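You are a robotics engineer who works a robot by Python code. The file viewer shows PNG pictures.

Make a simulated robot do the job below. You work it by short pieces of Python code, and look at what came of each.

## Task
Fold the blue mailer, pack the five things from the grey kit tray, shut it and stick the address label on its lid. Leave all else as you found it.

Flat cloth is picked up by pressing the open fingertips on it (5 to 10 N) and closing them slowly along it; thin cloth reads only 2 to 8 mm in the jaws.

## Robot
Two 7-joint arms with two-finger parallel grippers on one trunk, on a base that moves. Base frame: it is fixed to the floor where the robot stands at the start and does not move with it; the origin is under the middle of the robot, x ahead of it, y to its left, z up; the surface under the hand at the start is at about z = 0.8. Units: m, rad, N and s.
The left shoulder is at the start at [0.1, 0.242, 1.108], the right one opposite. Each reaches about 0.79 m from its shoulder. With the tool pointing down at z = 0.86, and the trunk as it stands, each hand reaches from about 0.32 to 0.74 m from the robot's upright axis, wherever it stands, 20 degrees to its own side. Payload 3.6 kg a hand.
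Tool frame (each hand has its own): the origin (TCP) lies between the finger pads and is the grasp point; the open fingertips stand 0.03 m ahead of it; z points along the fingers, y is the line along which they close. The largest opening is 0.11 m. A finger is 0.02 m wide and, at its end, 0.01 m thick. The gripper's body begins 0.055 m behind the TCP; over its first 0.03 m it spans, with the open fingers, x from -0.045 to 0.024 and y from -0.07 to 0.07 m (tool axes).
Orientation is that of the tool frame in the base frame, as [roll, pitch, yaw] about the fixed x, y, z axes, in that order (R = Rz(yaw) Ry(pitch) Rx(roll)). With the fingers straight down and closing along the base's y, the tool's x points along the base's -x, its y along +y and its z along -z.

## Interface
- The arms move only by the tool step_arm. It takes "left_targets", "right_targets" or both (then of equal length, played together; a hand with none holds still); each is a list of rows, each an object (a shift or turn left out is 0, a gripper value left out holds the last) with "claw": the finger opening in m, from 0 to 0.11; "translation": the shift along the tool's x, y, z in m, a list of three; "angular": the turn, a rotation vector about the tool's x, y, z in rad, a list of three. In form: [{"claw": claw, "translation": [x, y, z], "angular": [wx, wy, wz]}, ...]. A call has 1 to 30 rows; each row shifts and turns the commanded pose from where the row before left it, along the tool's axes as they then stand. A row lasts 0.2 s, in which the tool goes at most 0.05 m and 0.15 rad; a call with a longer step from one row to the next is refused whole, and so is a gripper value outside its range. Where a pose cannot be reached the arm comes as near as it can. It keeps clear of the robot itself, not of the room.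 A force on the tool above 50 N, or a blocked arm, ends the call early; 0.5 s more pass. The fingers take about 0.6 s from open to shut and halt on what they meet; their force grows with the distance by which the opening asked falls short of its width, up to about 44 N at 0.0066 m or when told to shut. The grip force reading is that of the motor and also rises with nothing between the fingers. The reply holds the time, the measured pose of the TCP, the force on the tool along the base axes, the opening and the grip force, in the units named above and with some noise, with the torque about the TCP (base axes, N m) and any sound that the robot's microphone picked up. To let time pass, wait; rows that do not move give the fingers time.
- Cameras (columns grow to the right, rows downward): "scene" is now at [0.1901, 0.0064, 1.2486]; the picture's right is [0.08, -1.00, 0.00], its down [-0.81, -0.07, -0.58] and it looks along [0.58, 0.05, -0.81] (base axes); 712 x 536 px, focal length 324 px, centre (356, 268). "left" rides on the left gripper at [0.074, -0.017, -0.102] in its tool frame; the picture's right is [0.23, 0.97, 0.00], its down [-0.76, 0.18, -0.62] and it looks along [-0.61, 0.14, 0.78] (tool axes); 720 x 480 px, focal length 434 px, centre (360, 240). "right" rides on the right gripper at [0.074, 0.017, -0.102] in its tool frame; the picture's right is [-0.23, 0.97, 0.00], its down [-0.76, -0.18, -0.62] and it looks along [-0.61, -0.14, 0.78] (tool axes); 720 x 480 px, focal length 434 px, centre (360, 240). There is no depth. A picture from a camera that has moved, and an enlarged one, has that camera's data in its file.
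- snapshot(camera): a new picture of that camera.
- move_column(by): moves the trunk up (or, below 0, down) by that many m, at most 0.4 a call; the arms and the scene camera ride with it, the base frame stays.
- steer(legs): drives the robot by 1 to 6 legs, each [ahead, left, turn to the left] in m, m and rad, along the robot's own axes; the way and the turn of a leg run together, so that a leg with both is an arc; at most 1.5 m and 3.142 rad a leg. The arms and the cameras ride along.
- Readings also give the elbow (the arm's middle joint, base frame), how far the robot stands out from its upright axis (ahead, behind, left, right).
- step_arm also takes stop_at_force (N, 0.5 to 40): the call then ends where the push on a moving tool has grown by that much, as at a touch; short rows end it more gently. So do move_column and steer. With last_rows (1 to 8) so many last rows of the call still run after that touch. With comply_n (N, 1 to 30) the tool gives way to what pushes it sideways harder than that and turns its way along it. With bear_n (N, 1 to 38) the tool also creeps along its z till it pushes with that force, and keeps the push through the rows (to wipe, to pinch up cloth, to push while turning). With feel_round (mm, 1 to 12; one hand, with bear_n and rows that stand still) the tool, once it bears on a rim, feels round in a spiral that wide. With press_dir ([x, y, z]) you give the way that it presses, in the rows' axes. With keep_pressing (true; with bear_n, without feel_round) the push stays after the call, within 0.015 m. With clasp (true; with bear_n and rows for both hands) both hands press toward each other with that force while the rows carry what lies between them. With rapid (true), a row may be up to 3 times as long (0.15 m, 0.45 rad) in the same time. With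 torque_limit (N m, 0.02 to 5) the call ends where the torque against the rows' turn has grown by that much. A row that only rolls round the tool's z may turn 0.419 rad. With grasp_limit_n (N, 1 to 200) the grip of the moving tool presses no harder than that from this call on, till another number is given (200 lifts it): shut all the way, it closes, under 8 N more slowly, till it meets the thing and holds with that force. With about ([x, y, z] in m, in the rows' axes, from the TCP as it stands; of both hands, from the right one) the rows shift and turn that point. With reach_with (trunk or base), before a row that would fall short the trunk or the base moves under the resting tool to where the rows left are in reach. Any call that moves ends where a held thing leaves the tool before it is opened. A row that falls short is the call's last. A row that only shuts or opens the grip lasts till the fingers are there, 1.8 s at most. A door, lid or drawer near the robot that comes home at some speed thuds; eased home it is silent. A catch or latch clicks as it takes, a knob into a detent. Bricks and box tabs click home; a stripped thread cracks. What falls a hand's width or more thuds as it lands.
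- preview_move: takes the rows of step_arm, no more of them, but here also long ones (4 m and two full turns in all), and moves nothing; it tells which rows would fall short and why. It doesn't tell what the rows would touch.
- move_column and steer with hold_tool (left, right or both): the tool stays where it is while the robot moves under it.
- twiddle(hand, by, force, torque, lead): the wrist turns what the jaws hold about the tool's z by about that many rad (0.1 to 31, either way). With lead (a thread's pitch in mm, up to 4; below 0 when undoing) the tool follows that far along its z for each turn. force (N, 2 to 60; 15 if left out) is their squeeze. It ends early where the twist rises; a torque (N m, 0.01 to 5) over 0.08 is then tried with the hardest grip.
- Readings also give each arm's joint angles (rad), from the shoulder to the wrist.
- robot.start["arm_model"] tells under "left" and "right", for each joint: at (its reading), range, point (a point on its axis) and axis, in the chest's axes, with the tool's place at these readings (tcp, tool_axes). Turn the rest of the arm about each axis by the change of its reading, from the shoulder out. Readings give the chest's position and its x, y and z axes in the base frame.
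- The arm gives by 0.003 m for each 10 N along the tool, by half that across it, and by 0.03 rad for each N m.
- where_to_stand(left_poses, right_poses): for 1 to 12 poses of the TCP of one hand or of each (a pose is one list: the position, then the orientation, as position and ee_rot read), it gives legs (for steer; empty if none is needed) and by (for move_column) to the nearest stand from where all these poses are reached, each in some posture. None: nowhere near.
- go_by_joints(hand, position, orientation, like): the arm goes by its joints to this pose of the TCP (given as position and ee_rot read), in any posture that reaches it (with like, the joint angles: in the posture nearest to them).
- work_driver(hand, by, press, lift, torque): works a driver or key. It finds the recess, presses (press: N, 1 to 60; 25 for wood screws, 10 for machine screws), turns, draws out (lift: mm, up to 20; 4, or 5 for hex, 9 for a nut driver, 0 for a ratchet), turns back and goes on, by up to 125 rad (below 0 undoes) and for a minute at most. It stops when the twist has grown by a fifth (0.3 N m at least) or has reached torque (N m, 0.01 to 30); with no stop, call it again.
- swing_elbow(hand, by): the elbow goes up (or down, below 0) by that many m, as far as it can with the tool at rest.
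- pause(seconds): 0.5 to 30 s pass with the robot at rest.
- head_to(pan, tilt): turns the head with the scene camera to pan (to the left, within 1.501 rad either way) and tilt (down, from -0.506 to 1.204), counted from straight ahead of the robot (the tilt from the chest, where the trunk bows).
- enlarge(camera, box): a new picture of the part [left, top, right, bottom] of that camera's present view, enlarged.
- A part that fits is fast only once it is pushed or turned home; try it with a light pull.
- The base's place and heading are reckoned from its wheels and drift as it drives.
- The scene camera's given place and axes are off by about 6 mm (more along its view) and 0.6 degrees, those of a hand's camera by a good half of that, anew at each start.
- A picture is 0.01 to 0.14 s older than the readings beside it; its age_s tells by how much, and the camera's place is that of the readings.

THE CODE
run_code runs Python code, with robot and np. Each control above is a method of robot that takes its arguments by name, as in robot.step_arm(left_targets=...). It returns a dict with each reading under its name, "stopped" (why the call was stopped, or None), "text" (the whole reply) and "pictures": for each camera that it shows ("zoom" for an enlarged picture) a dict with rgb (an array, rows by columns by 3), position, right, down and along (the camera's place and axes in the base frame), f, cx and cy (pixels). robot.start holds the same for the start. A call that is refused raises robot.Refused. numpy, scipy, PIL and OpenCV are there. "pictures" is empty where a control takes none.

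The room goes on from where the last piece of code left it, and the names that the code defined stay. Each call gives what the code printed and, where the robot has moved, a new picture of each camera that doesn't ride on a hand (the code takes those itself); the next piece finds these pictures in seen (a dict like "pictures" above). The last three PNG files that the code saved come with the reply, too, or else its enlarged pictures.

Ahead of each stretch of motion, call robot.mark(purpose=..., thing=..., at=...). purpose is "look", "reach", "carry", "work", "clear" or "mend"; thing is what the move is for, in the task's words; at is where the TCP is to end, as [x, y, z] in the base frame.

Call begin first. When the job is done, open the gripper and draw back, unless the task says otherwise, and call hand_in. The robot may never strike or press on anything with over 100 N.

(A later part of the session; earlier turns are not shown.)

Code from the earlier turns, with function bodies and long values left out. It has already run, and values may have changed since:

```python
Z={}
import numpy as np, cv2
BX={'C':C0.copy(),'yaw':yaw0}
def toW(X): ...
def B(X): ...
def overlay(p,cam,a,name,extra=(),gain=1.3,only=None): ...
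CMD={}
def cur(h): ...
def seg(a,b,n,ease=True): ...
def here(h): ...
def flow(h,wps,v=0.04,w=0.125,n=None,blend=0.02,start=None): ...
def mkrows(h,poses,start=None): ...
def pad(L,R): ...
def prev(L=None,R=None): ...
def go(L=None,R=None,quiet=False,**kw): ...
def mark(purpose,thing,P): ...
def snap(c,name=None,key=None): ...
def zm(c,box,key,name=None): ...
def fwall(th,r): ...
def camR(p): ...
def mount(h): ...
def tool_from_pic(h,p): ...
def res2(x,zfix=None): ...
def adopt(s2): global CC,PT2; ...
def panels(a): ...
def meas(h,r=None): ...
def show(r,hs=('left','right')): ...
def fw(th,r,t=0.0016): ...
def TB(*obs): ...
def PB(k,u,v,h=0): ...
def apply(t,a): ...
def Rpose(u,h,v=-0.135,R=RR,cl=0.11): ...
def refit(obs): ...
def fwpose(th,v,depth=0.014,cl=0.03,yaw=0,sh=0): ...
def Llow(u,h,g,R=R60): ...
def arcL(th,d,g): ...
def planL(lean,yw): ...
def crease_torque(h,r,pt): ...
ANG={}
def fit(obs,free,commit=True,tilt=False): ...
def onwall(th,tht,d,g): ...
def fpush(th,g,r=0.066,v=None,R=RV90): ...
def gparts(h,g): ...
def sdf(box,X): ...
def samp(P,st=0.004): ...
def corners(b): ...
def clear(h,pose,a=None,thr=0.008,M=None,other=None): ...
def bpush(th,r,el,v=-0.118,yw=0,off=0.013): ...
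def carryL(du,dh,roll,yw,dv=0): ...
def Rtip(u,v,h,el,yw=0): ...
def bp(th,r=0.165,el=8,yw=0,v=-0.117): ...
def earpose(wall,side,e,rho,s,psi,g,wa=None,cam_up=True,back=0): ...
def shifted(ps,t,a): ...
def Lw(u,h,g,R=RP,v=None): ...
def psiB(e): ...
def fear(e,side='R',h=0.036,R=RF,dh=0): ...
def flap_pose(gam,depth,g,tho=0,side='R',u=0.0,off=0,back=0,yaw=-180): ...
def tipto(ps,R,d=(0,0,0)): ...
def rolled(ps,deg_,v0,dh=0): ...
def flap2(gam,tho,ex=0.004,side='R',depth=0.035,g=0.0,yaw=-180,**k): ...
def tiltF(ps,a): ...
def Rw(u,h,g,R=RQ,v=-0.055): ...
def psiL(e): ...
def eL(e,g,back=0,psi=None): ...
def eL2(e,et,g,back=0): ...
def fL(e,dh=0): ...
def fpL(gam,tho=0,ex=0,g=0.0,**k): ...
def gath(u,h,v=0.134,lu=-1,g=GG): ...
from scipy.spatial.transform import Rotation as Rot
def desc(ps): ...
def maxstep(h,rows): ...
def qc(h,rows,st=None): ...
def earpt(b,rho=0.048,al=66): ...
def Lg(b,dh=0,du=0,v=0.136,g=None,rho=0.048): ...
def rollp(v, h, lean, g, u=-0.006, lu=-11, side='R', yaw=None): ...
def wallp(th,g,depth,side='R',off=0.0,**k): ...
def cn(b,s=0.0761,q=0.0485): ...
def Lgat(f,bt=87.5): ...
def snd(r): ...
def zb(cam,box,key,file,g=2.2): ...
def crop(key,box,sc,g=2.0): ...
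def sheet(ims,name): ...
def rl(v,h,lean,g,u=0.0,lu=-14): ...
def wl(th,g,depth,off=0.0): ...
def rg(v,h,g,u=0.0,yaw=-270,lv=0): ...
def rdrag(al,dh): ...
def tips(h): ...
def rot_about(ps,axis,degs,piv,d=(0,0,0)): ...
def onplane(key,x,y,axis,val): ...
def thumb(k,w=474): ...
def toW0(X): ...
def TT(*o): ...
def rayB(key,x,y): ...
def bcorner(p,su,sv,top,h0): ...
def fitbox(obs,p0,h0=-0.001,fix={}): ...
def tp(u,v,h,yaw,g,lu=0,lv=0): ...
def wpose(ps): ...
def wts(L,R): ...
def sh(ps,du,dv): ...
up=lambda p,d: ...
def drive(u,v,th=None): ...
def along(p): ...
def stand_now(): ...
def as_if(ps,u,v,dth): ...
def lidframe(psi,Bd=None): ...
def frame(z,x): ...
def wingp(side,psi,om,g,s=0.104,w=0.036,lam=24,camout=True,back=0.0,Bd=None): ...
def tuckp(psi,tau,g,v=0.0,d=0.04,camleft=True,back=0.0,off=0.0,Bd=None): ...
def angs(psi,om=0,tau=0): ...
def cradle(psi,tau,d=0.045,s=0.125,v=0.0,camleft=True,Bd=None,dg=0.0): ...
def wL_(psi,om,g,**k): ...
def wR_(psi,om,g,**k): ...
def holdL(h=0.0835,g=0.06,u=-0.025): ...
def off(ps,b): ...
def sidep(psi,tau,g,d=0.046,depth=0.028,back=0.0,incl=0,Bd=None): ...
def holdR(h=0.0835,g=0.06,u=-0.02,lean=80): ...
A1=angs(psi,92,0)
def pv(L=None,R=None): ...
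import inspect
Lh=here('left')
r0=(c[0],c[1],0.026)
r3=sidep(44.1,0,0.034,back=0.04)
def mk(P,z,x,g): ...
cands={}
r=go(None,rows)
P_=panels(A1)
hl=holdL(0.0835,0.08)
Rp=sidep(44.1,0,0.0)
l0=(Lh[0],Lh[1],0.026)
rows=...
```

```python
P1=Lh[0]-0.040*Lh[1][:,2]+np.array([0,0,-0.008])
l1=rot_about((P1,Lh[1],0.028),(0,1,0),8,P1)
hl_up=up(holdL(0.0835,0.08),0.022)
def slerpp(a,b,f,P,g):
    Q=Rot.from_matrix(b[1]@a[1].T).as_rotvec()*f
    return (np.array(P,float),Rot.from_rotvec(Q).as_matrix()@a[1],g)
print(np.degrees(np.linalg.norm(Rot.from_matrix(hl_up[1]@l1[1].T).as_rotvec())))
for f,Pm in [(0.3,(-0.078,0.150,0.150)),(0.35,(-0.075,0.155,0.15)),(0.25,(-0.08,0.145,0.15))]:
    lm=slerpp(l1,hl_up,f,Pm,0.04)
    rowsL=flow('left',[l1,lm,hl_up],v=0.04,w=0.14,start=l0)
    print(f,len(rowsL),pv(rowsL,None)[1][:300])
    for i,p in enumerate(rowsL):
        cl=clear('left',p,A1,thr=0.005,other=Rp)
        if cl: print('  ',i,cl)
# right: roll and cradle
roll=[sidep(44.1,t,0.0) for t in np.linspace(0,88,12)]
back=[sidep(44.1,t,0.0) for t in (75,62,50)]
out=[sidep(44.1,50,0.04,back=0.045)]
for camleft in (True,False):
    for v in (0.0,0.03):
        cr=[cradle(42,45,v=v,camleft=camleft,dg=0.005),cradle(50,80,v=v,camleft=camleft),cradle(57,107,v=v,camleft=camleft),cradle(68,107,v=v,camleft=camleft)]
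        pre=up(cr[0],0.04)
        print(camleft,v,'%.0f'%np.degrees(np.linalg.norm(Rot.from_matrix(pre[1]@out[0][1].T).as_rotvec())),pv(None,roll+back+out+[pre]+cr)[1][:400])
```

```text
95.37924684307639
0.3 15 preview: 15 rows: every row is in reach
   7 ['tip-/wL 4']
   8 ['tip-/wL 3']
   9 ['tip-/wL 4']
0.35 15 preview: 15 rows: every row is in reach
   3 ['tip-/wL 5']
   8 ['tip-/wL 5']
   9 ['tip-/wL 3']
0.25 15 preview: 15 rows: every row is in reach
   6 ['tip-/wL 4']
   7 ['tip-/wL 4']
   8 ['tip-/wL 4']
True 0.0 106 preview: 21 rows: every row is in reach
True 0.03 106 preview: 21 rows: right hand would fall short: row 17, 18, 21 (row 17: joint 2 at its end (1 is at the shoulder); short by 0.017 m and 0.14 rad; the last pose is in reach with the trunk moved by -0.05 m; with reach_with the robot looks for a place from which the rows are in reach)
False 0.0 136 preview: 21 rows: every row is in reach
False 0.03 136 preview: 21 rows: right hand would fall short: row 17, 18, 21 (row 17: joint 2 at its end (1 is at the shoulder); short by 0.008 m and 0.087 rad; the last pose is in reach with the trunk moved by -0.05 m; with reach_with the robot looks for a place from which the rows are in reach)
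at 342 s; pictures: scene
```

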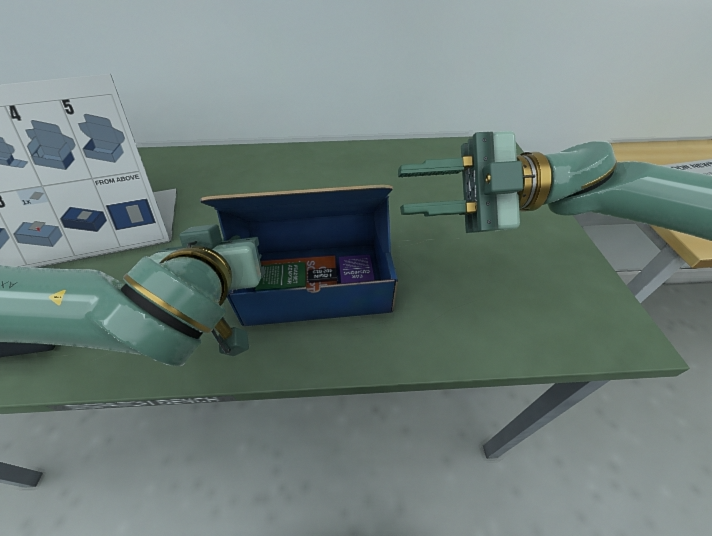

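```python
a=here('right'); b=sidep(44.1,0,0.022)
rows=seg(a,b,3)+[(b[0],b[1],0.0)]
rows=qc('right',rows)
mark('reach','tuck flap of the mailer',b[0])
r=go(None,rows); snd(r)
print(r['text'][:900])
```

```text
t 343.4 stopped: None
  right B [-0.0604 -0.1086  0.2285] F [1.7 0.6 1.2] gap 0.0022 gf 44.2 q [ 1.61  0.86 -1.57  1.78 -0.22  0.82  0.42]
   stops so far : 2, the hardest at 68 N
   right err mm [0.8 0.4 0.5] deg [-0.   0.1  0.2]
time_s: 343.4
left_position: [0.4814, -0.0865, 0.9443]
left_ee_rot: [-3.076, 1.06, 3.035]
left_wrist_force: [-0.7, 0.3, 1.1]
left_torque: [0.11, 0.07, -0.01]
left_finger_gap: 0.0021
left_grasp_force: 44.0
left_joint angles: [1.614, 0.763, -1.676, 2.402, 0.955, -2.054, 2.417]
left_elbow: [0.3832, 0.2218, 1.0637]
right_position: [0.4259, -0.2983, 1.032]
right_ee_rot: [-1.57, 0.803, -0.197]
right_wrist_force: [1.8, 0.2, 1.2]
right_torque: [-0.13, -0.06, 0.03]
right_finger_gap: 0.0022
right_grasp_force: 44.2
right_joint angles: [1.611, 0.864, -1.569, 1.777, -0.225, 0.815, 0.415]
right_elbow: [0.1489, -0.6424, 1.0675]
right joints allow a turn about the tool's z of: [3.316, -4.014]
trunk travel left (down, up): [-0.226, 0.537]
robot x, y, heading: [-0.0513, -0.1118, -0.239]
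stands out: [0.573, 0.297, 0.5, 0.525]
chest position: [0.0256, -0.1369, 1.1126]
chest axes: [[0.9465, -0.2339, -0.2222]
at 343 s; pictures: scene
```

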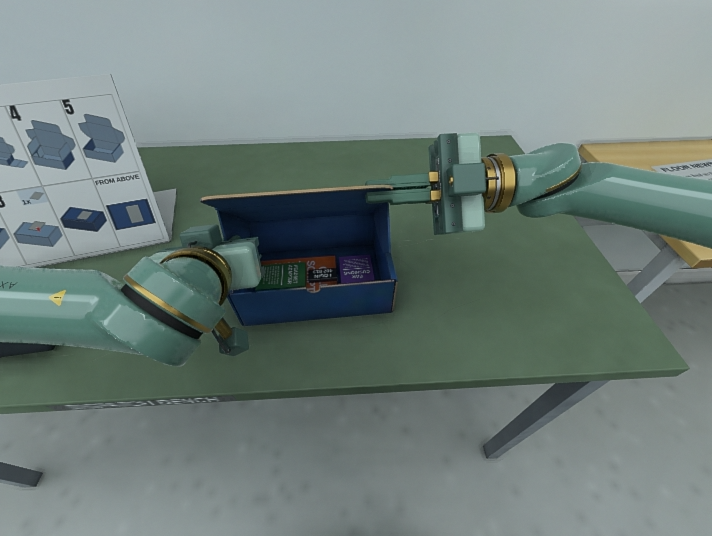

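```python
def holdL2(h,g=0.08,u=-0.025,v=0.128): return tp(u,v,h,-90,g,lv=28)
hl_up=holdL2(0.094,v=0.131)
hl_via=holdL2(0.112,u=-0.04,v=0.142)
lm=slerpp(l1,hl_up,0.3,(-0.082,0.155,0.150),0.04)
hl_via=slerpp(l1,hl_up,0.85,hl_via[0],0.075)
rowsL=[l0,l0]+flow('left',[l1,lm,hl_via,hl_up],v=0.04,w=0.14,start=l0)
rowsL=qc('left',rowsL)
ok,t=pv(rowsL,None); print(len(rowsL),t[:300])
bad=False
for i,p in enumerate(rowsL[3:]):
    cl=clear('left',p,angs(44.1,87,0),thr=0.003,other=Rp)
    if cl: print('  ',i,cl)
```

```text
17 preview: 17 rows: left hand would fall short: row 5, 6 (row 5: joint 4 at its end (1 is at the shoulder); short by 0.006 m and 0.052 rad; another posture of the arm reaches the last pose; with reach_with the robot looks for a place from which the rows are in reach)
at 343 s; pictures: scene
```

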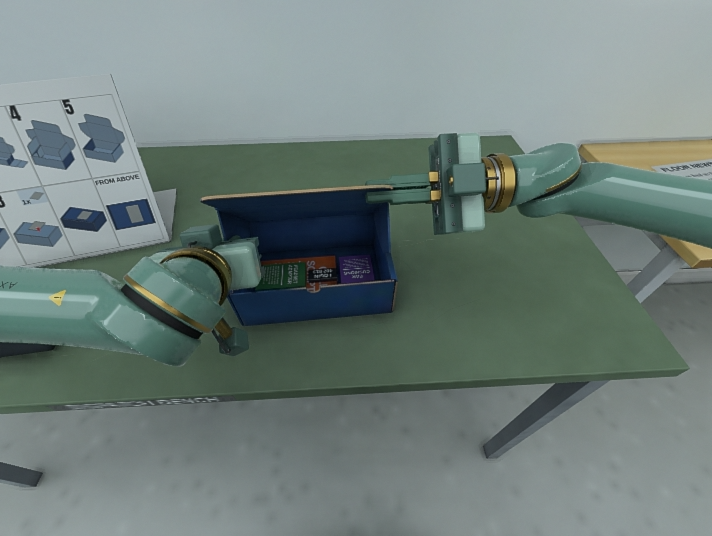

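```python
res=[]
for dp in (8,12):
  l1=rot_about((P1,Lh[1],0.028),(0,1,0),dp,P1)
  for f,Pm in [(0.3,(-0.078,0.152,0.148)),(0.35,(-0.078,0.155,0.148)),(0.4,(-0.076,0.157,0.147))]:
    lm=slerpp(l1,hl_up,f,Pm,0.04)
    hv=slerpp(l1,hl_up,0.85,holdL2(0.112,u=-0.04,v=0.142)[0],0.075)
    rowsL=qc('left',[l0,l0]+flow('left',[l1,lm,hv,hl_up],v=0.04,w=0.14,start=l0))
    ok,t=pv(rowsL,None)
    cl=[(i,clear('left',p,angs(44.1,87,0),thr=0.003,other=Rp)) for i,p in enumerate(rowsL) if i>2]
    print(dp,f,ok,len(rowsL),t[:120],[x for x in cl if x[1]])
    res.append(rowsL)
```

```text
8 0.3 True 17 preview: 17 rows: every row is in reach []
8 0.35 True 17 preview: 17 rows: every row is in reach []
8 0.4 True 17 preview: 17 rows: every row is in reach []
12 0.3 True 17 preview: 17 rows: every row is in reach []
12 0.35 True 17 preview: 17 rows: every row is in reach []
12 0.4 True 17 preview: 17 rows: every row is in reach []
at 343 s; pictures: scene
```

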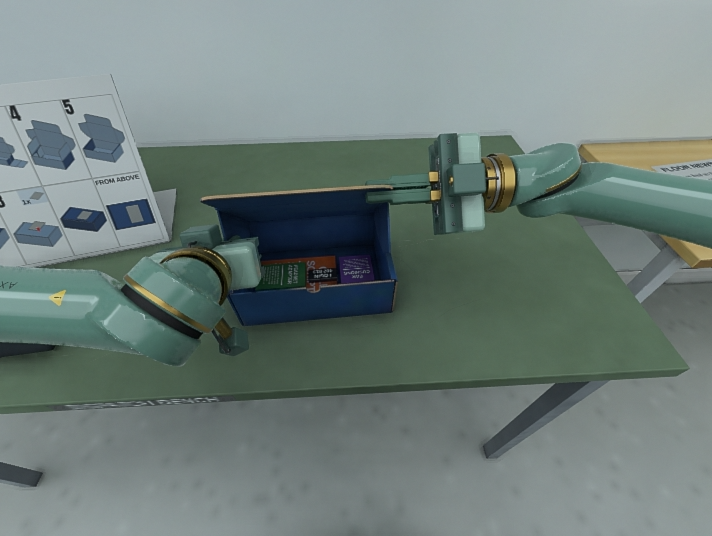

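```python
rowsL=res[4]
mark('reach','left wall of the mailer',hl_up[0])
r=go(rowsL,None); snd(r)
snap('left','l.png','l')
overlay(Z['l'],'left',angs(44.1,88,0),'lo.png',only=['oL','iL','wL','F','lid'])
print(tips('left'))
```

```text
t 347.4 stopped: None
  left B [-0.0242  0.1456  0.121 ] F [-0.  -0.3  0.1] gap 0.08 gf 0.0 q [ 1.66  0.92 -1.44  1.73  2.26 -1.47 -0.36]
   stops so far : 2, the hardest at 68 N
   left err mm [0.8 0.6 0.5] deg [-0.1 -0.1 -0.3]
[array([-0.065,  0.131,  0.094]), array([0.015, 0.131, 0.094])]
at 347 s; pictures: scene, l.png, lo.png
```

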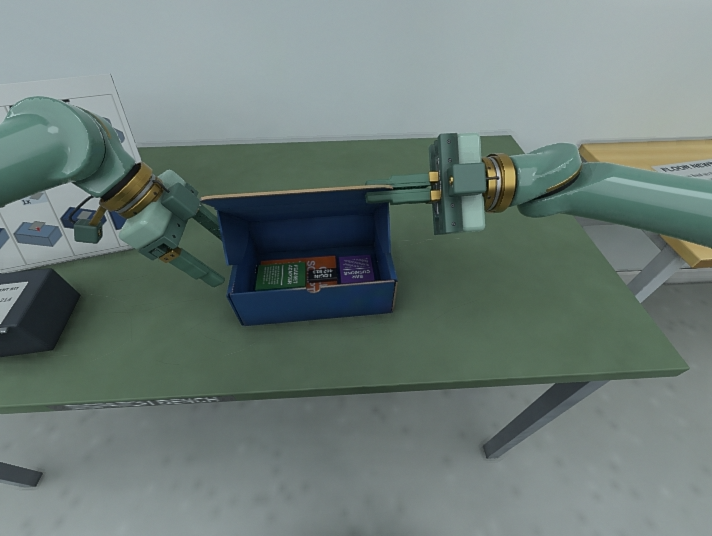

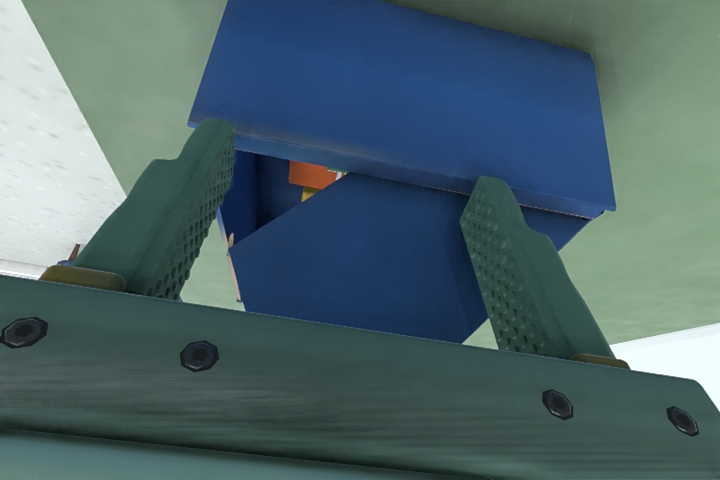

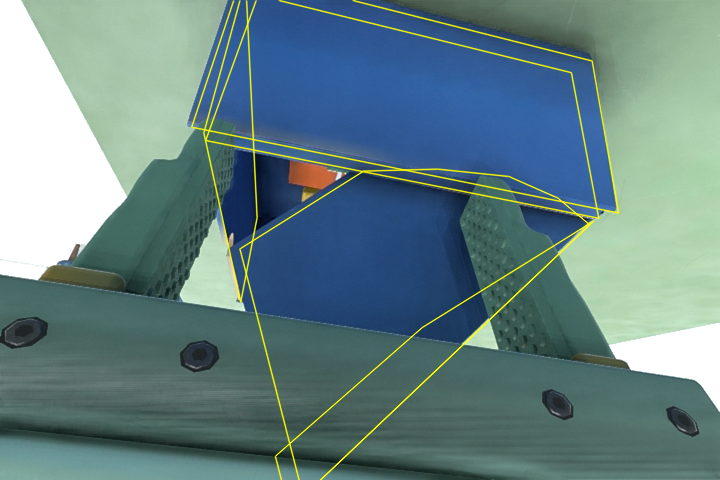

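```python
a=here('left'); b=holdL2(0.0775,u=-0.022)
rows=[holdL2(0.086,u=-0.023,v=0.128),holdL2(0.082,u=-0.022),holdL2(0.0795,u=-0.022),b]
mark('work','left wall of the mailer',b[0])
r=go(rows,None,stop_at_force=14); snd(r)
print(tips('left'),r['left_wrist_force'],r['right_wrist_force'])
```

```text
t 348.8 stopped: None
  left B [-0.0219  0.1415  0.1056] F [-1.3  1.3  4.1] gap 0.0801 gf 0.2 q [ 1.63  0.9  -1.45  1.72  2.22 -1.44 -0.37]
   stops so far : 2, the hardest at 68 N
   left err mm [ 0.1 -0.6  1.6] deg [-0.1 -0.2  0. ]
[array([-0.062 ,  0.128 ,  0.0775]), array([0.018 , 0.128 , 0.0775])] [-1.0, 1.5, 4.1] [0.1, 0.1, 2.2]
at 349 s; pictures: scene
```

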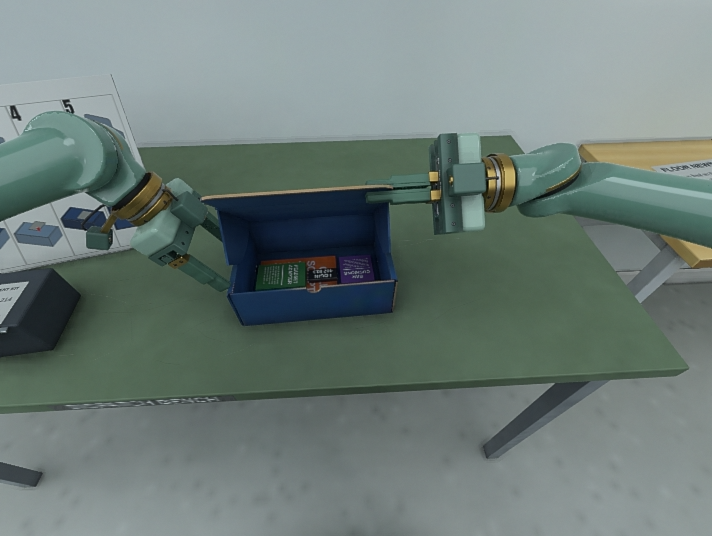

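```python
r=go([holdL2(0.076,u=-0.022),holdL2(0.0745,u=-0.022)],None); snd(r)
print(r['left_wrist_force'])
if r['left_wrist_force'][2]>8:
    rows=[sidep(44.1,t,0.0) for t in np.linspace(0,56,9)[1:]]
    mark('work','tuck flap of the mailer',sidep(44.1,90,0)[0])
    r=go(None,rows,stop_at_force=14); snd(r)
    print(r['left_wrist_force'],r['right_wrist_force'],r['right_torque'])
    snap('right','r.png','r'); snap('left','l.png','l')
    overlay(Z['r'],'right',angs(44.1,88,56),'ro.png',only=['tuck','lid','wR'])
```

```text
t 349.4 stopped: None
  left B [-0.0219  0.1415  0.1055] F [-1.   2.2  9.7] gap 0.0801 gf 0.3 q [ 1.63  0.9  -1.45  1.72  2.22 -1.44 -0.37]
   stops so far : 2, the hardest at 68 N
   left err mm [ 0.1 -0.6  4.5] deg [-0.1 -0.2  0. ]
[-0.5, 2.3, 9.7]
t 351.6 stopped: None
  right B [-0.0765 -0.1088  0.1884] F [-0.7  0.6 -0.1] gap 0.0022 gf 43.5 q [ 1.33  0.87 -1.33  1.81 -0.47  0.81 -0.46]
   stops so far : 2, the hardest at 68 N
   right err mm [-2.1  0.2  1.5] deg [ 0.1  0.2 -0. ]
[1.0, 1.3, 9.4] [-0.6, 0.7, -0.1] [0.05, 0.17, -0.13]
at 352 s; pictures: scene, r.png, l.png, ro.png
```

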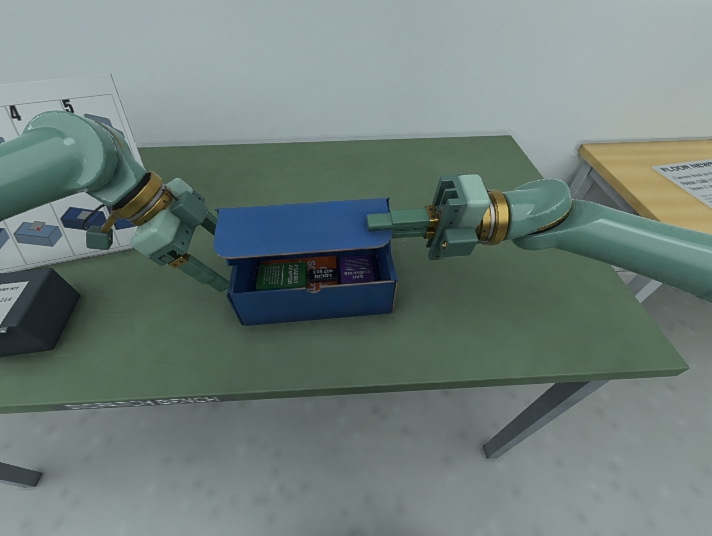

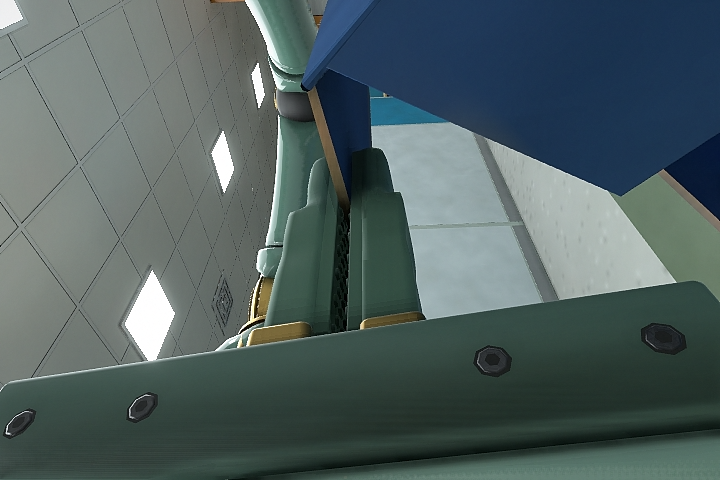

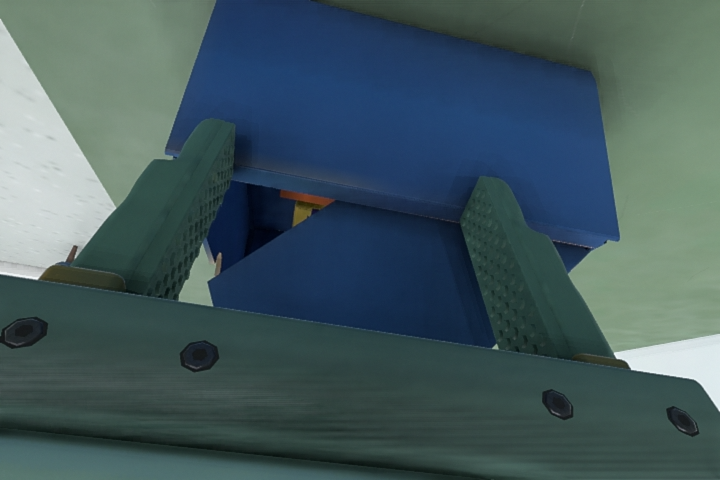

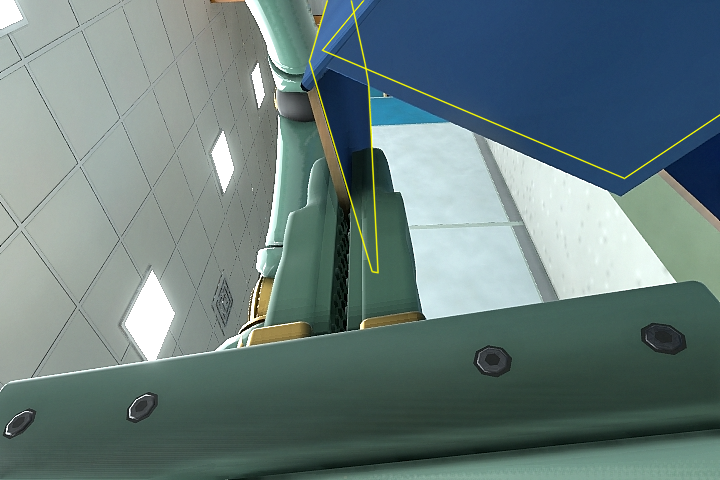

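```python
pts={'w0':(330,68),'w1':(622,194),'crease':(307,88)}
Pm,Rm=wpose(r,'right') if False else (None,None)
X={k:onplane('r',x,y,1,-0.114 if k!='crease' else -0.110) for k,(x,y) in pts.items()}
for k,v in X.items(): print(k,np.round(v,4))
H,es,n=lidframe(44.1)
for k,v in X.items(): print(k,np.round([(v-H)@es,(v-H)@n],4))
Pw=panels(angs(44.1,88,56))['wR']
print(np.round([[(v-H)@es,(v-H)@n] for v in Pw],4))
```

```text
w0 [-0.0291 -0.114   0.1902]
w1 [-0.064  -0.114   0.1194]
crease [-0.0344 -0.11    0.1961]
w0 [0.1545 0.0032]
w1 [0.128  0.0776]
crease [0.1624 0.0029]
[[ 0.0031 -0.0001]
 [ 0.006   0.0168]
 [ 0.018   0.0367]
 [ 0.0429  0.0566]
 [ 0.0697  0.0725]
 [ 0.1254  0.0725]
 [ 0.1533 -0.0001]]
at 352 s; pictures: none, as the robot has not moved
```

```python
rows=[sidep(p,t,0.0) for p,t in zip(np.linspace(44.1,47,6)[1:],np.linspace(56,87,6)[1:])]
r=go(None,rows,stop_at_force=10); snd(r)
print(r['left_wrist_force'],r['right_wrist_force'],r['right_torque'])
snap('right','r.png','r')
```

```text
t 353.2 stopped: None
  right B [-0.0691 -0.1082  0.1609] F [-3.5 -1.5  4. ] gap 0.0022 gf 43.4 q [ 1.18  0.81 -1.19  1.73 -0.63  0.89 -1.03]
   stops so far : 2, the hardest at 68 N
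   right err mm [-1.2  0.8  3.6] deg [ 0.  -0.   0.2]
[0.2, 1.5, 8.0] [-3.7, -0.8, 4.0] [-0.01, 0.03, -0.01]
at 353 s; pictures: scene, r.png
```

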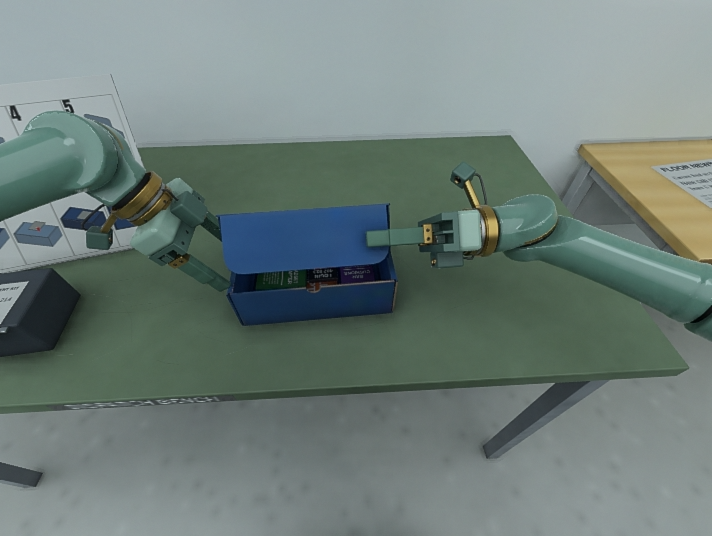

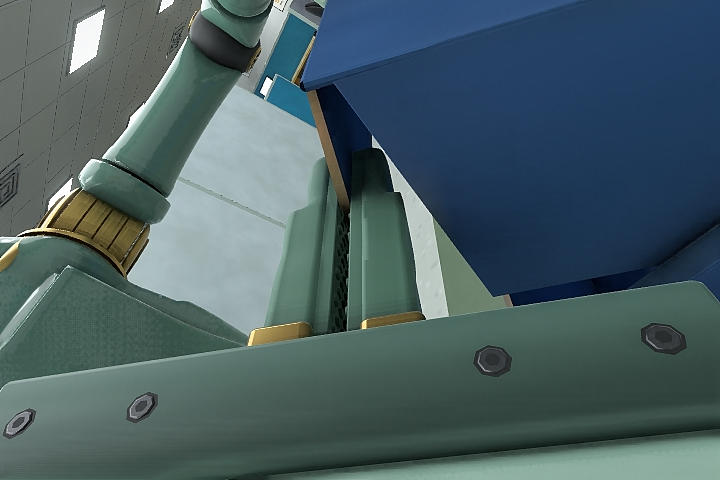

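```python
Lp=here('left')
Rc=here('right')
backr=[sidep(p,t,0.0) for p,t in zip(np.linspace(47,45,6)[1:],np.linspace(87,50,6)[1:])]
o0=sidep(45,48,0.03); o1=sidep(45,48,0.034,back=0.042)
A2=angs(43,88,45)
plans={}
for camleft in (True,False):
    c0=cradle(43,45,v=0.0,camleft=camleft,dg=0.008); pre=up(c0,0.028)
    for f,Pm in [(0.3,(-0.07,-0.150,0.25)),(0.4,(-0.06,-0.12,0.27))]:
        m=slerpp(o1,pre,f,Pm,0.05)
        m2=slerpp(o1,pre,0.8,(pre[0][0],-0.04,pre[0][2]+0.02),0.075)
        rows=backr+[o0]+flow('right',[o1,m,m2,pre],v=0.04,w=0.14,start=o0)
        ok,t=pv(None,rows[:30])
        cl=[(i,clear('right',p,A2,thr=0.005,other=Lp)) for i,p in enumerate(rows) if i>6]
        print(camleft,f,len(rows),t[:200],[x for x in cl if x[1]])
        plans[camleft,f]=rows
    for ps,ta in [(43,45),(48,80),(53,107),(68,107)]:
        print('   ',ps,ta,clear('right',cradle(ps,ta,camleft=camleft),angs(ps,88,ta),thr=0.02,other=Lp))
```

```text
True 0.3 23 preview: 23 rows: every row is in reach []
True 0.4 23 preview: 23 rows: every row is in reach [(9, ['tip+/tuck 4']), (10, ['tip+/tuck 1'])]
    43 45 ['tip+/lid 2', 'tip-/tuck 1']
    48 80 ['tip+/lid 2', 'tip-/tuck 1']
    53 107 ['tip+/lid 2', 'fing+/lid 15', 'tip+/tuck 16', 'fing+/tuck 16', 'tip-/tuck 1']
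    68 107 ['tip-/F 7', 'tip+/lid 2', 'fing+/lid 15', 'tip+/tuck 16', 'fing+/tuck 16', 'tip-/tuck 1']
False 0.3 26 preview: 26 rows: every row is in reach []
False 0.4 26 preview: 26 rows: every row is in reach []
    43 45 ['tip-/lid 2', 'tip+/tuck 1']
    48 80 ['tip-/lid 2', 'tip+/tuck 1']
    53 107 ['tip-/lid 2', 'fing-/lid 15', 'tip+/tuck 1', 'tip-/tuck 16', 'fing-/tuck 16']
    68 107 ['tip+/F 7', 'tip-/lid 2', 'fing-/lid 15', 'tip+/tuck 1', 'tip-/tuck 16', 'fing-/tuck 16']
at 353 s; pictures: scene
```

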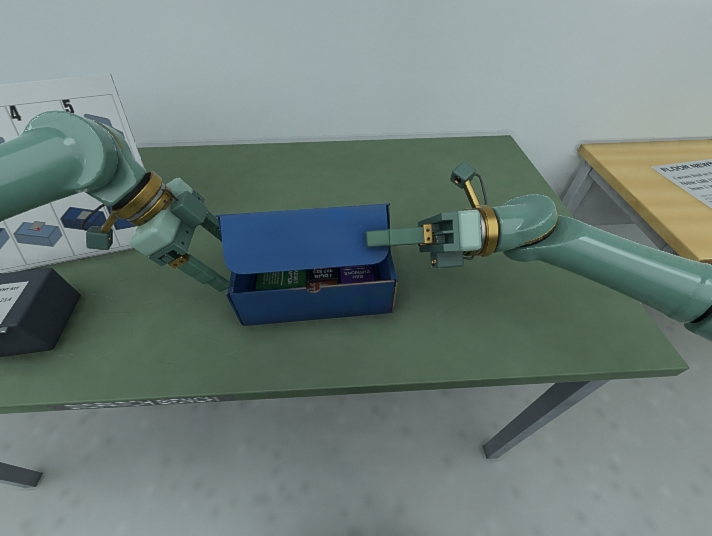

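```python
c0=cradle(43,45,v=0.0,camleft=True,dg=0.008); pre=up(c0,0.04)
m=slerpp(o1,pre,0.27,(-0.07,-0.155,0.255),0.05)
m2=slerpp(o1,pre,0.8,(pre[0][0],-0.05,pre[0][2]+0.022),0.075)
rows=qc('right',backr+[o0]+flow('right',[o1,m,m2,pre],v=0.04,w=0.14,start=o0))
fin=[cradle(43,45),cradle(48,80),cradle(53,108),cradle(68,107),tp(-0.075,0,0.075,0,0.06)]
ok,t=pv(None,rows); print(len(rows),t[:300])
for A in (angs(43,88,45),angs(36,88,40)):
    cl=[(i,clear('right',p,A,thr=0.005,other=Lp)) for i,p in enumerate(rows) if i>6]
    print([x for x in cl if x[1]])
if ok:
    mark('reach','lid of the mailer',pre[0])
    r=go(None,rows); snd(r)
    print(r['left_wrist_force'],r['right_wrist_force'])
    snap('right','r.png','r'); snap('left','l.png','l')
    overlay(Z['r'],'right',angs(43,88,45),'ro.png',only=['tuck','lid','wL','F'])
```

```text
23 preview: 23 rows: every row is in reach
[]
[(13, ['tip+/tuck -1']), (14, ['tip+/tuck -1']), (15, ['tip+/tuck 1']), (16, ['tip+/tuck 4'])]
t 357.8 stopped: stopped in row 22 (right hand): the force on the tool passed its limit at 54 N (the readings are from after the stop); the commanded pose is now the measured one
  right B [-0.0234 -0.056   0.2878] F [-0.8 -4.1  0.8] gap 0.0811 gf 0.1 q [ 2.17 -0.03 -1.9   0.7  -1.5   2.4  -1.46]
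   stops so far : 3, the hardest at 68 N
   stopped in row 22 (right hand) : the force on the tool passed its limit at 54 N (the readings are from after the stop); the commanded pose is now the measured one
   right err mm [  3.5 -56.   32.7] deg [  6.6   7.8 -16.5]
[1.9, 3.9, -1.4] [-1.6, -3.9, 0.8]
at 358 s; hardest force stop 54 N; pictures: scene, r.png, l.png, ro.png
```

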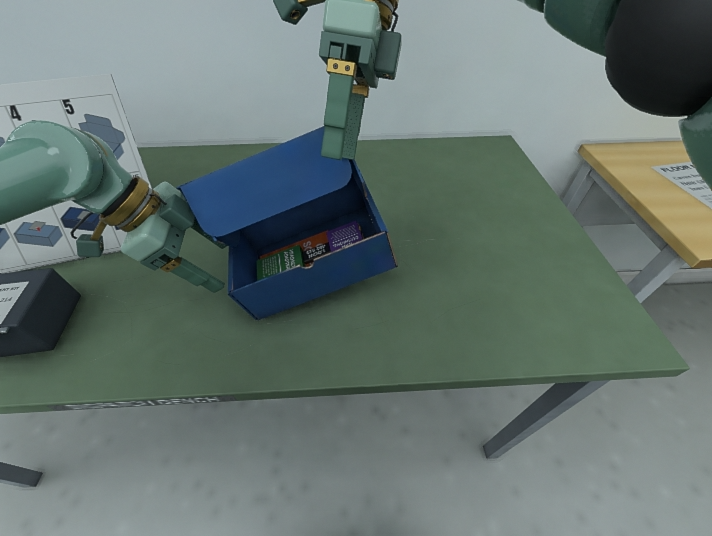

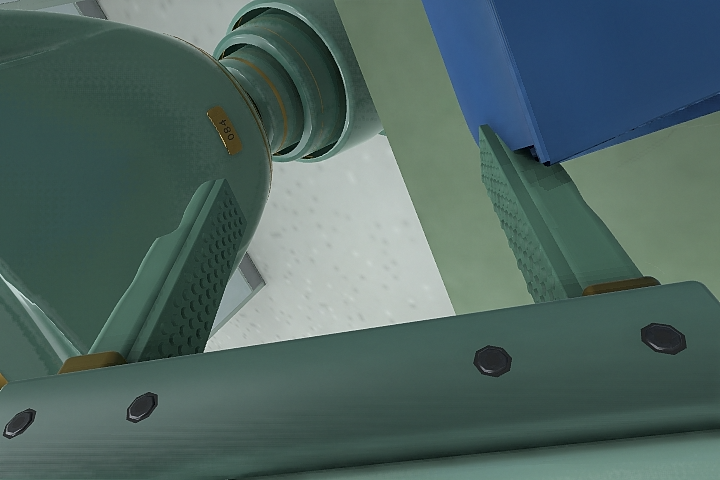

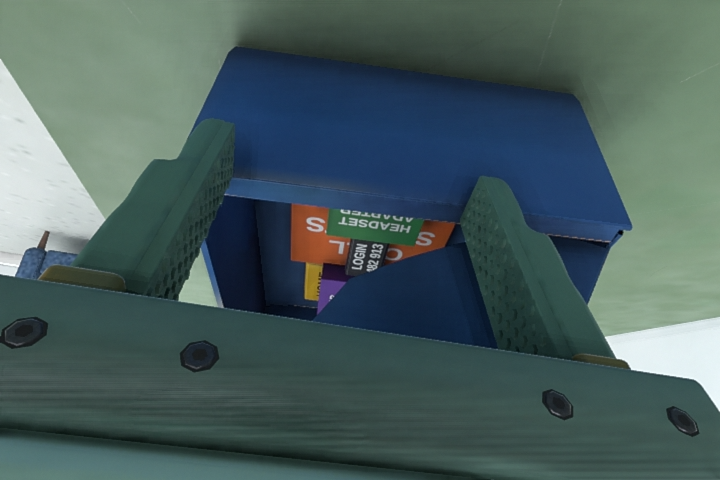

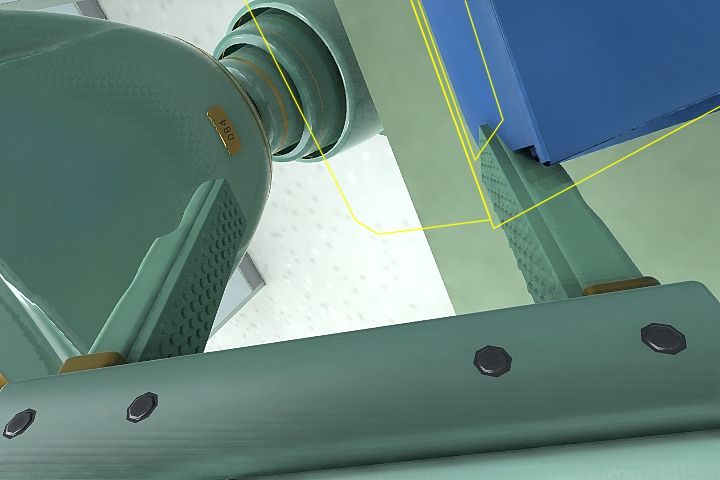

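```python
print(r['text'])
zb('scene',[150,100,430,340],'zs','zs.png',1.6)
print(desc(here('left')),desc(here('right')))
print(tips('left'),tips('right'))
```

```text
time_s: 357.8
left_position: [0.5215, -0.0473, 0.9053]
left_ee_rot: [3.116, 0.523, 1.404]
left_wrist_force: [1.9, 3.9, -1.4]
left_torque: [-0.24, 0.07, 0.12]
left_finger_gap: 0.0801
left_grasp_force: 0.0
left_joint angles: [1.599, 0.956, -1.426, 1.735, 2.194, -1.384, -0.394]
left_elbow: [0.3542, 0.279, 1.0731]
right_position: [0.4746, -0.2564, 1.0873]
right_ee_rot: [-2.624, -0.092, 1.07]
right_wrist_force: [-1.6, -3.9, 0.8]
right_torque: [-0.25, 0.24, -0.01]
right_finger_gap: 0.0811
right_grasp_force: 0.1
right_joint angles: [2.173, -0.026, -1.895, 0.696, -1.501, 2.396, -1.464]
right_elbow: [0.2799, -0.413, 1.2176]
right joints allow a turn about the tool's z of: [4.538, -1.571]
trunk travel left (down, up): [-0.226, 0.537]
robot x, y, heading: [-0.0511, -0.1118, -0.239]
stands out: [0.686, 0.297, 0.549, 0.301]
chest position: [0.0251, -0.1383, 1.1124]
chest axes: [[0.9464, -0.2337, -0.2229], [0.2399, 0.9708, 0.0006], [0.2162, -0.0541, 0.9748]]
head pan, tilt: [-0.052, 0.85]
stops so far: 3, the hardest at 68 N
stopped in row 22 (right hand): the force on the tool passed its limit at 54 N (the readings are from after the stop); the commanded pose is now the measured one
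P=[-0.022   0.1421  0.101 ] z=[ 0.    -0.469 -0.883] y=[ 1.  0. -0.] c=0.08 P=[-0.0234 -0.056   0.2878] z=[-0.449  0.222 -0.866] y=[ 0.845 -0.21  -0.492] c=0.08135453732664641
[array([-0.062 ,  0.128 ,  0.0745]), array([0.018 , 0.128 , 0.0745])] [array([-0.0713, -0.0408,  0.2818]), array([-0.0025, -0.0579,  0.2418])]
at 358 s; pictures: zs.png
```

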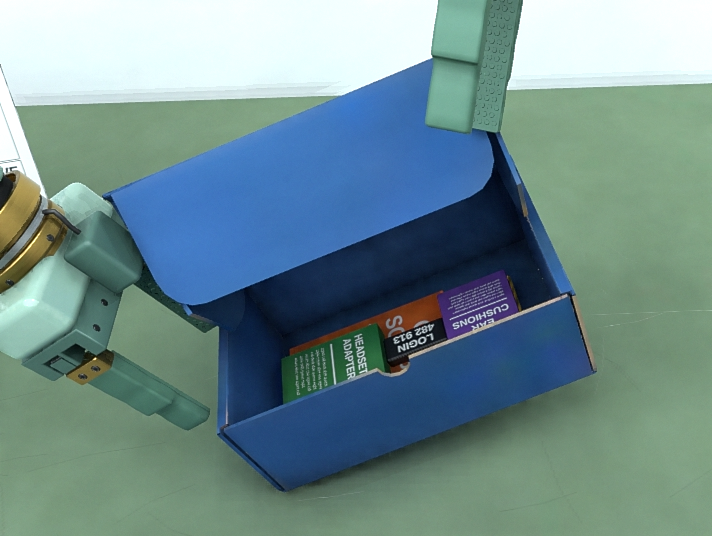

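```python
from scipy.optimize import least_squares
P0=panels(angs(40,88,45))
for k in ('F','oL','oR','lid','tuck','wL'): print(k,np.round(P0[k],4).tolist())
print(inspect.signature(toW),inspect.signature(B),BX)
def projB(key,Xb):
    p=Z[key]; Xw=np.atleast_2d(np.array([toW(x) for x in np.atleast_2d(Xb)]))
    d=Xw-np.array(p['position']); z=d@np.array(p['along'])
    return np.column_stack([p['cx']+p['f']*(d@np.array(p['right']))/z,p['cy']+p['f']*(d@np.array(p['down']))/z])
print(projB('r',P0['tuck']))
zb('left',[130,0,720,393],'zl','zl.png',1.6)
zb('right',[380,0,720,227],'zr','zr.png',1.6)
```

```text
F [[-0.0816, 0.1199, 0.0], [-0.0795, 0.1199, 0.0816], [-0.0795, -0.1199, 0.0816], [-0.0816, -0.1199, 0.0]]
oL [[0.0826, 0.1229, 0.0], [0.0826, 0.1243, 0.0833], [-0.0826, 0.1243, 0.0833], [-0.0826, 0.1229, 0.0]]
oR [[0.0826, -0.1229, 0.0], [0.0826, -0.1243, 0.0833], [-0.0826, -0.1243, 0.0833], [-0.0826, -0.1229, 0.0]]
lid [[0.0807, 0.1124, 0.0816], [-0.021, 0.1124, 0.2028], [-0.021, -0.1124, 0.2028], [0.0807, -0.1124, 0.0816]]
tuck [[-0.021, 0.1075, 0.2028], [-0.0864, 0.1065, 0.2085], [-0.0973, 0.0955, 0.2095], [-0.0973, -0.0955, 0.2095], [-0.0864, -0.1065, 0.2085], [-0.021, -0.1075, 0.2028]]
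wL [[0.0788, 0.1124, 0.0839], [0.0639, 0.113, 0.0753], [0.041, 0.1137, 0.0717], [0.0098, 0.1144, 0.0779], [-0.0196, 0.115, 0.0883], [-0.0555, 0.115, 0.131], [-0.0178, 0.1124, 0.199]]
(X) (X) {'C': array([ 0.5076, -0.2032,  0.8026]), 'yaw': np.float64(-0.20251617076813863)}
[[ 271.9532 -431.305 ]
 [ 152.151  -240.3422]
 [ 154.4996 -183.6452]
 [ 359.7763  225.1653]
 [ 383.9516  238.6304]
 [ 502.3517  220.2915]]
at 358 s; pictures: zl.png, zr.png
```

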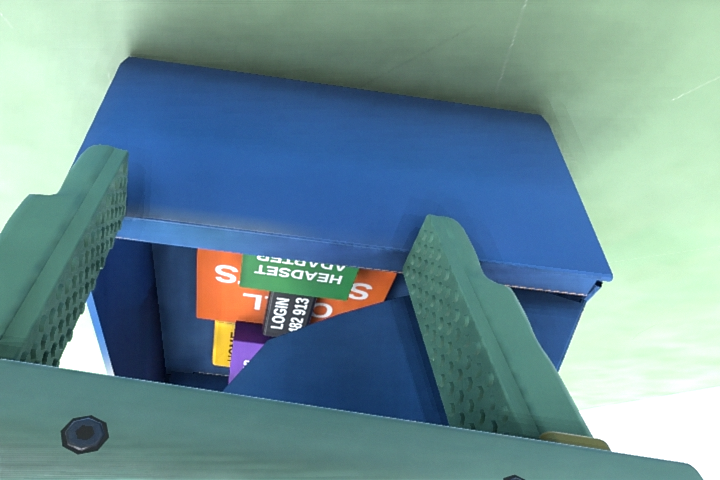

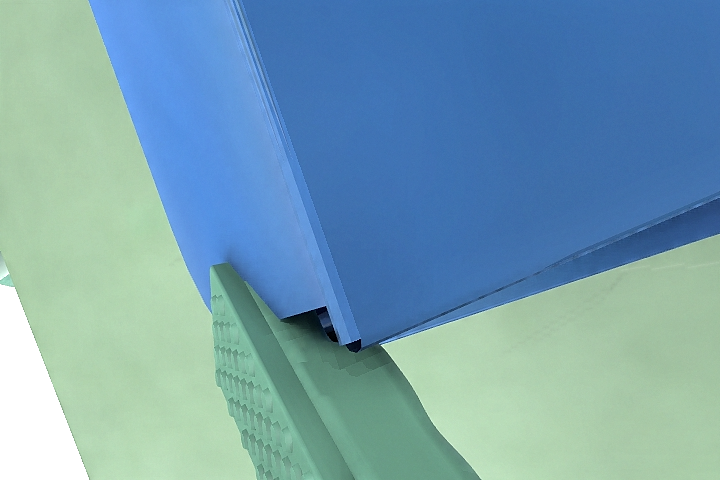

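```python
def fit6(obs,x0,free,prior=None,w=None):
    names=['du','dv','dh','rx','ry','rz','psi','tau','B','wL','wR']
    base=dict(du=0,dv=0,dh=0,rx=0,ry=0,rz=0,psi=40,tau=45,B=ANG['B'],wL=88,wR=88); base.update(x0)
    def mk_(x):
        d=dict(base); d.update(dict(zip(free,x)))
        A=dict(ANG,B=d['B'],lid=d['psi']+90-d['B'],wL=d['wL'],wR=d['wR'],tuck=d['tau'])
        Q=Rot.from_euler('xyz',[d['rx'],d['ry'],d['rz']],degrees=True).as_matrix()
        return d,A,Q,np.array([d['du'],d['dv'],d['dh']])/1000
    def f(x):
        d,A,Q,t=mk_(x); Pn=panels(A); e=[]
        for key,px,py,pn,i in obs:
            X=Pn[pn][i]@Q.T+t
            e+=list((projB(key,X)[0]-[px,py])/Z[key]['f']*np.linalg.norm(toW(X)-np.array(Z[key]['position']))*1000)
        return np.array(e)
    s=least_squares(f,[base[k] for k in free],loss='soft_l1',f_scale=2)
    d,A,Q,t=mk_(s.x); print({k:round(float(d[k]),1) for k in free}); print(np.round(f(s.x),1).reshape(-1,2).tolist())
    return d,A,Q,t
obs=[('zs',285,490,'F',0),('zs',224,428,'F',1),('zs',570,294,'F',2),('zs',590,373,'F',3),('zs',110,196,'lid',1),('zs',186,302,'tuck',1),('zs',493,172,'tuck',4),
     ('l',237,46,'oL',3),('l',577,94,'oL',0),('l',631,229,'oL',1),('r',548,163,'lid',2)]
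d6,A6,Q6,t6=fit6(obs,dict(rx=-12),['du','dv','dh','rx','ry','rz','psi','tau'])
Pn=panels(A6)
for k in ('base','lid','tuck'): print(k,np.round(Pn[k]@Q6.T+t6,4).tolist())
for h,o in (('left','right'),('right','left')):
    ps=wpose(r,h) if False else None
Lm=(B(np.array(r['left_position'])),here('left')[1],0.08)
print(np.round(Lm[0],4))
print(clear('left',Lm,A6,thr=0.008,M=(Q6,t6)))
print(clear('right',here('right'),A6,thr=0.008,M=(Q6,t6)))
```

```text
{'du': 28.8, 'dv': -6.6, 'dh': 31.4, 'rx': -15.5, 'ry': -0.0, 'rz': 9.6, 'psi': 35.3, 'tau': 133.7}
[[-0.7, 0.5], [-1.3, 1.4], [-1.7, 0.6], [-0.2, -0.4], [-1.8, 11.6], [-1.6, -2.0], [3.7, 0.8], [3.4, 5.2], [-0.7, 2.6], [-0.7, -1.6], [3.3, 1.2]]
base [[0.0895, 0.1238, -0.0015], [0.129, -0.1097, 0.0642], [-0.0319, -0.137, 0.0642], [-0.0714, 0.0965, -0.0015]]
lid [[0.0866, 0.1352, 0.0799], [-0.0093, 0.154, 0.2044], [0.0269, -0.0596, 0.2645], [0.1228, -0.0784, 0.1401]]
tuck [[-0.0085, 0.1493, 0.2057], [-0.0178, 0.1292, 0.1439], [-0.0177, 0.1157, 0.1364], [0.0131, -0.0658, 0.1875], [0.0164, -0.0731, 0.2008], [0.0261, -0.0549, 0.2632]]
[-0.0177  0.1555  0.1027]
['brk+/lid 5', 'motor/lid -6', 'motor/tuck -1', 'tip+/wL 5', 'brk+/wL 5', 'motor/wL -8', 'tip+/oL -0', 'tip+/iL 1']
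['tip+/lid 3', 'fing+/lid -1', 'tip+/tuck 4', 'fing+/tuck 3', 'tip+/wR 7', 'fing+/wR 2']
at 358 s; pictures: none, as the robot has not moved
```

```python
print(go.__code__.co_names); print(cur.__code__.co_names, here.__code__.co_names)
obs2=[o for o in obs if o[3]!='tuck']
d6,A6,Q6,t6=fit6(obs2,dict(rx=-15,du=28,dh=31,rz=9),['du','dv','dh','rx','ry','rz','psi'])
d7,A7,Q7,t7=fit6([o for o in obs if o[3]=='tuck'],dict(d6,tau=40),['tau'])
Pn=panels(A7); bs=Pn['base']@Q6.T+t6
piv=bs[0]; ax=bs[0]-bs[3]; ax/=np.linalg.norm(ax); print(piv,ax)
Rc=here('right')
rows=[rot_about(Rc,ax,a,piv) for a in (0.5,1.5,3,4.7,6.4,8.1,9.8,11.5,13,14.2,15.2,16,16.8)]
print(desc(rows[-1])); print(pv(None,rows))
```

```text
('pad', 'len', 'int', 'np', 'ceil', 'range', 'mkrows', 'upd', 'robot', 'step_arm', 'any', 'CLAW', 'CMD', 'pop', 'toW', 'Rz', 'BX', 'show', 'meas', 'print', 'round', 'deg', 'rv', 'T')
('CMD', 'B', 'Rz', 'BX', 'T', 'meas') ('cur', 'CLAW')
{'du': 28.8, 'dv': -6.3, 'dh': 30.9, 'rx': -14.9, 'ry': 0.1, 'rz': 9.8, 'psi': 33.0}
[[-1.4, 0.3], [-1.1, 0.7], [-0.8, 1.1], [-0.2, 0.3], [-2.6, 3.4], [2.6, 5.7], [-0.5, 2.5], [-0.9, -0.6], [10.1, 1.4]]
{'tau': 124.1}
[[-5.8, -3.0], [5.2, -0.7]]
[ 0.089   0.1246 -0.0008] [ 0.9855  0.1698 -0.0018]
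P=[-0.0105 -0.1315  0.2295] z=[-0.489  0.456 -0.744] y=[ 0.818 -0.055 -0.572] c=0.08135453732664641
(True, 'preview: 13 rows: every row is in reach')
at 358 s; pictures: scene
```

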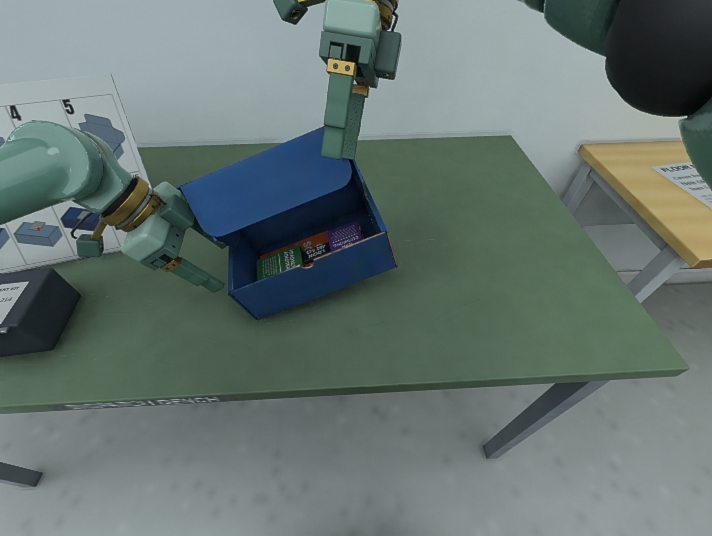

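```python
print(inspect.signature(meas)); CMD.pop('left',None)
print(desc(here('left')))
mark('mend','mailer',rows[-1][0])
r=go(None,rows); snd(r)
print(r['left_wrist_force'],r['right_wrist_force'],r['left_position'])
snap('right','r.png','r'); snap('left','l.png','l')
zb('scene',[150,120,450,346],'zs','zs.png',1.6)
```

```text
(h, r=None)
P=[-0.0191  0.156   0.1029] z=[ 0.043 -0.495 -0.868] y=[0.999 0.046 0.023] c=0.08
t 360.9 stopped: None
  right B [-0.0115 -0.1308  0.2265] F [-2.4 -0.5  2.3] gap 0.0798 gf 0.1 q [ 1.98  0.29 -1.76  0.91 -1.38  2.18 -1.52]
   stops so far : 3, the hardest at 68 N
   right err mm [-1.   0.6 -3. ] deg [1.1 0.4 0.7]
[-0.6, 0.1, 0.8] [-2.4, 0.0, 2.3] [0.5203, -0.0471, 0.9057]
at 361 s; pictures: scene, r.png, l.png, zs.png
```

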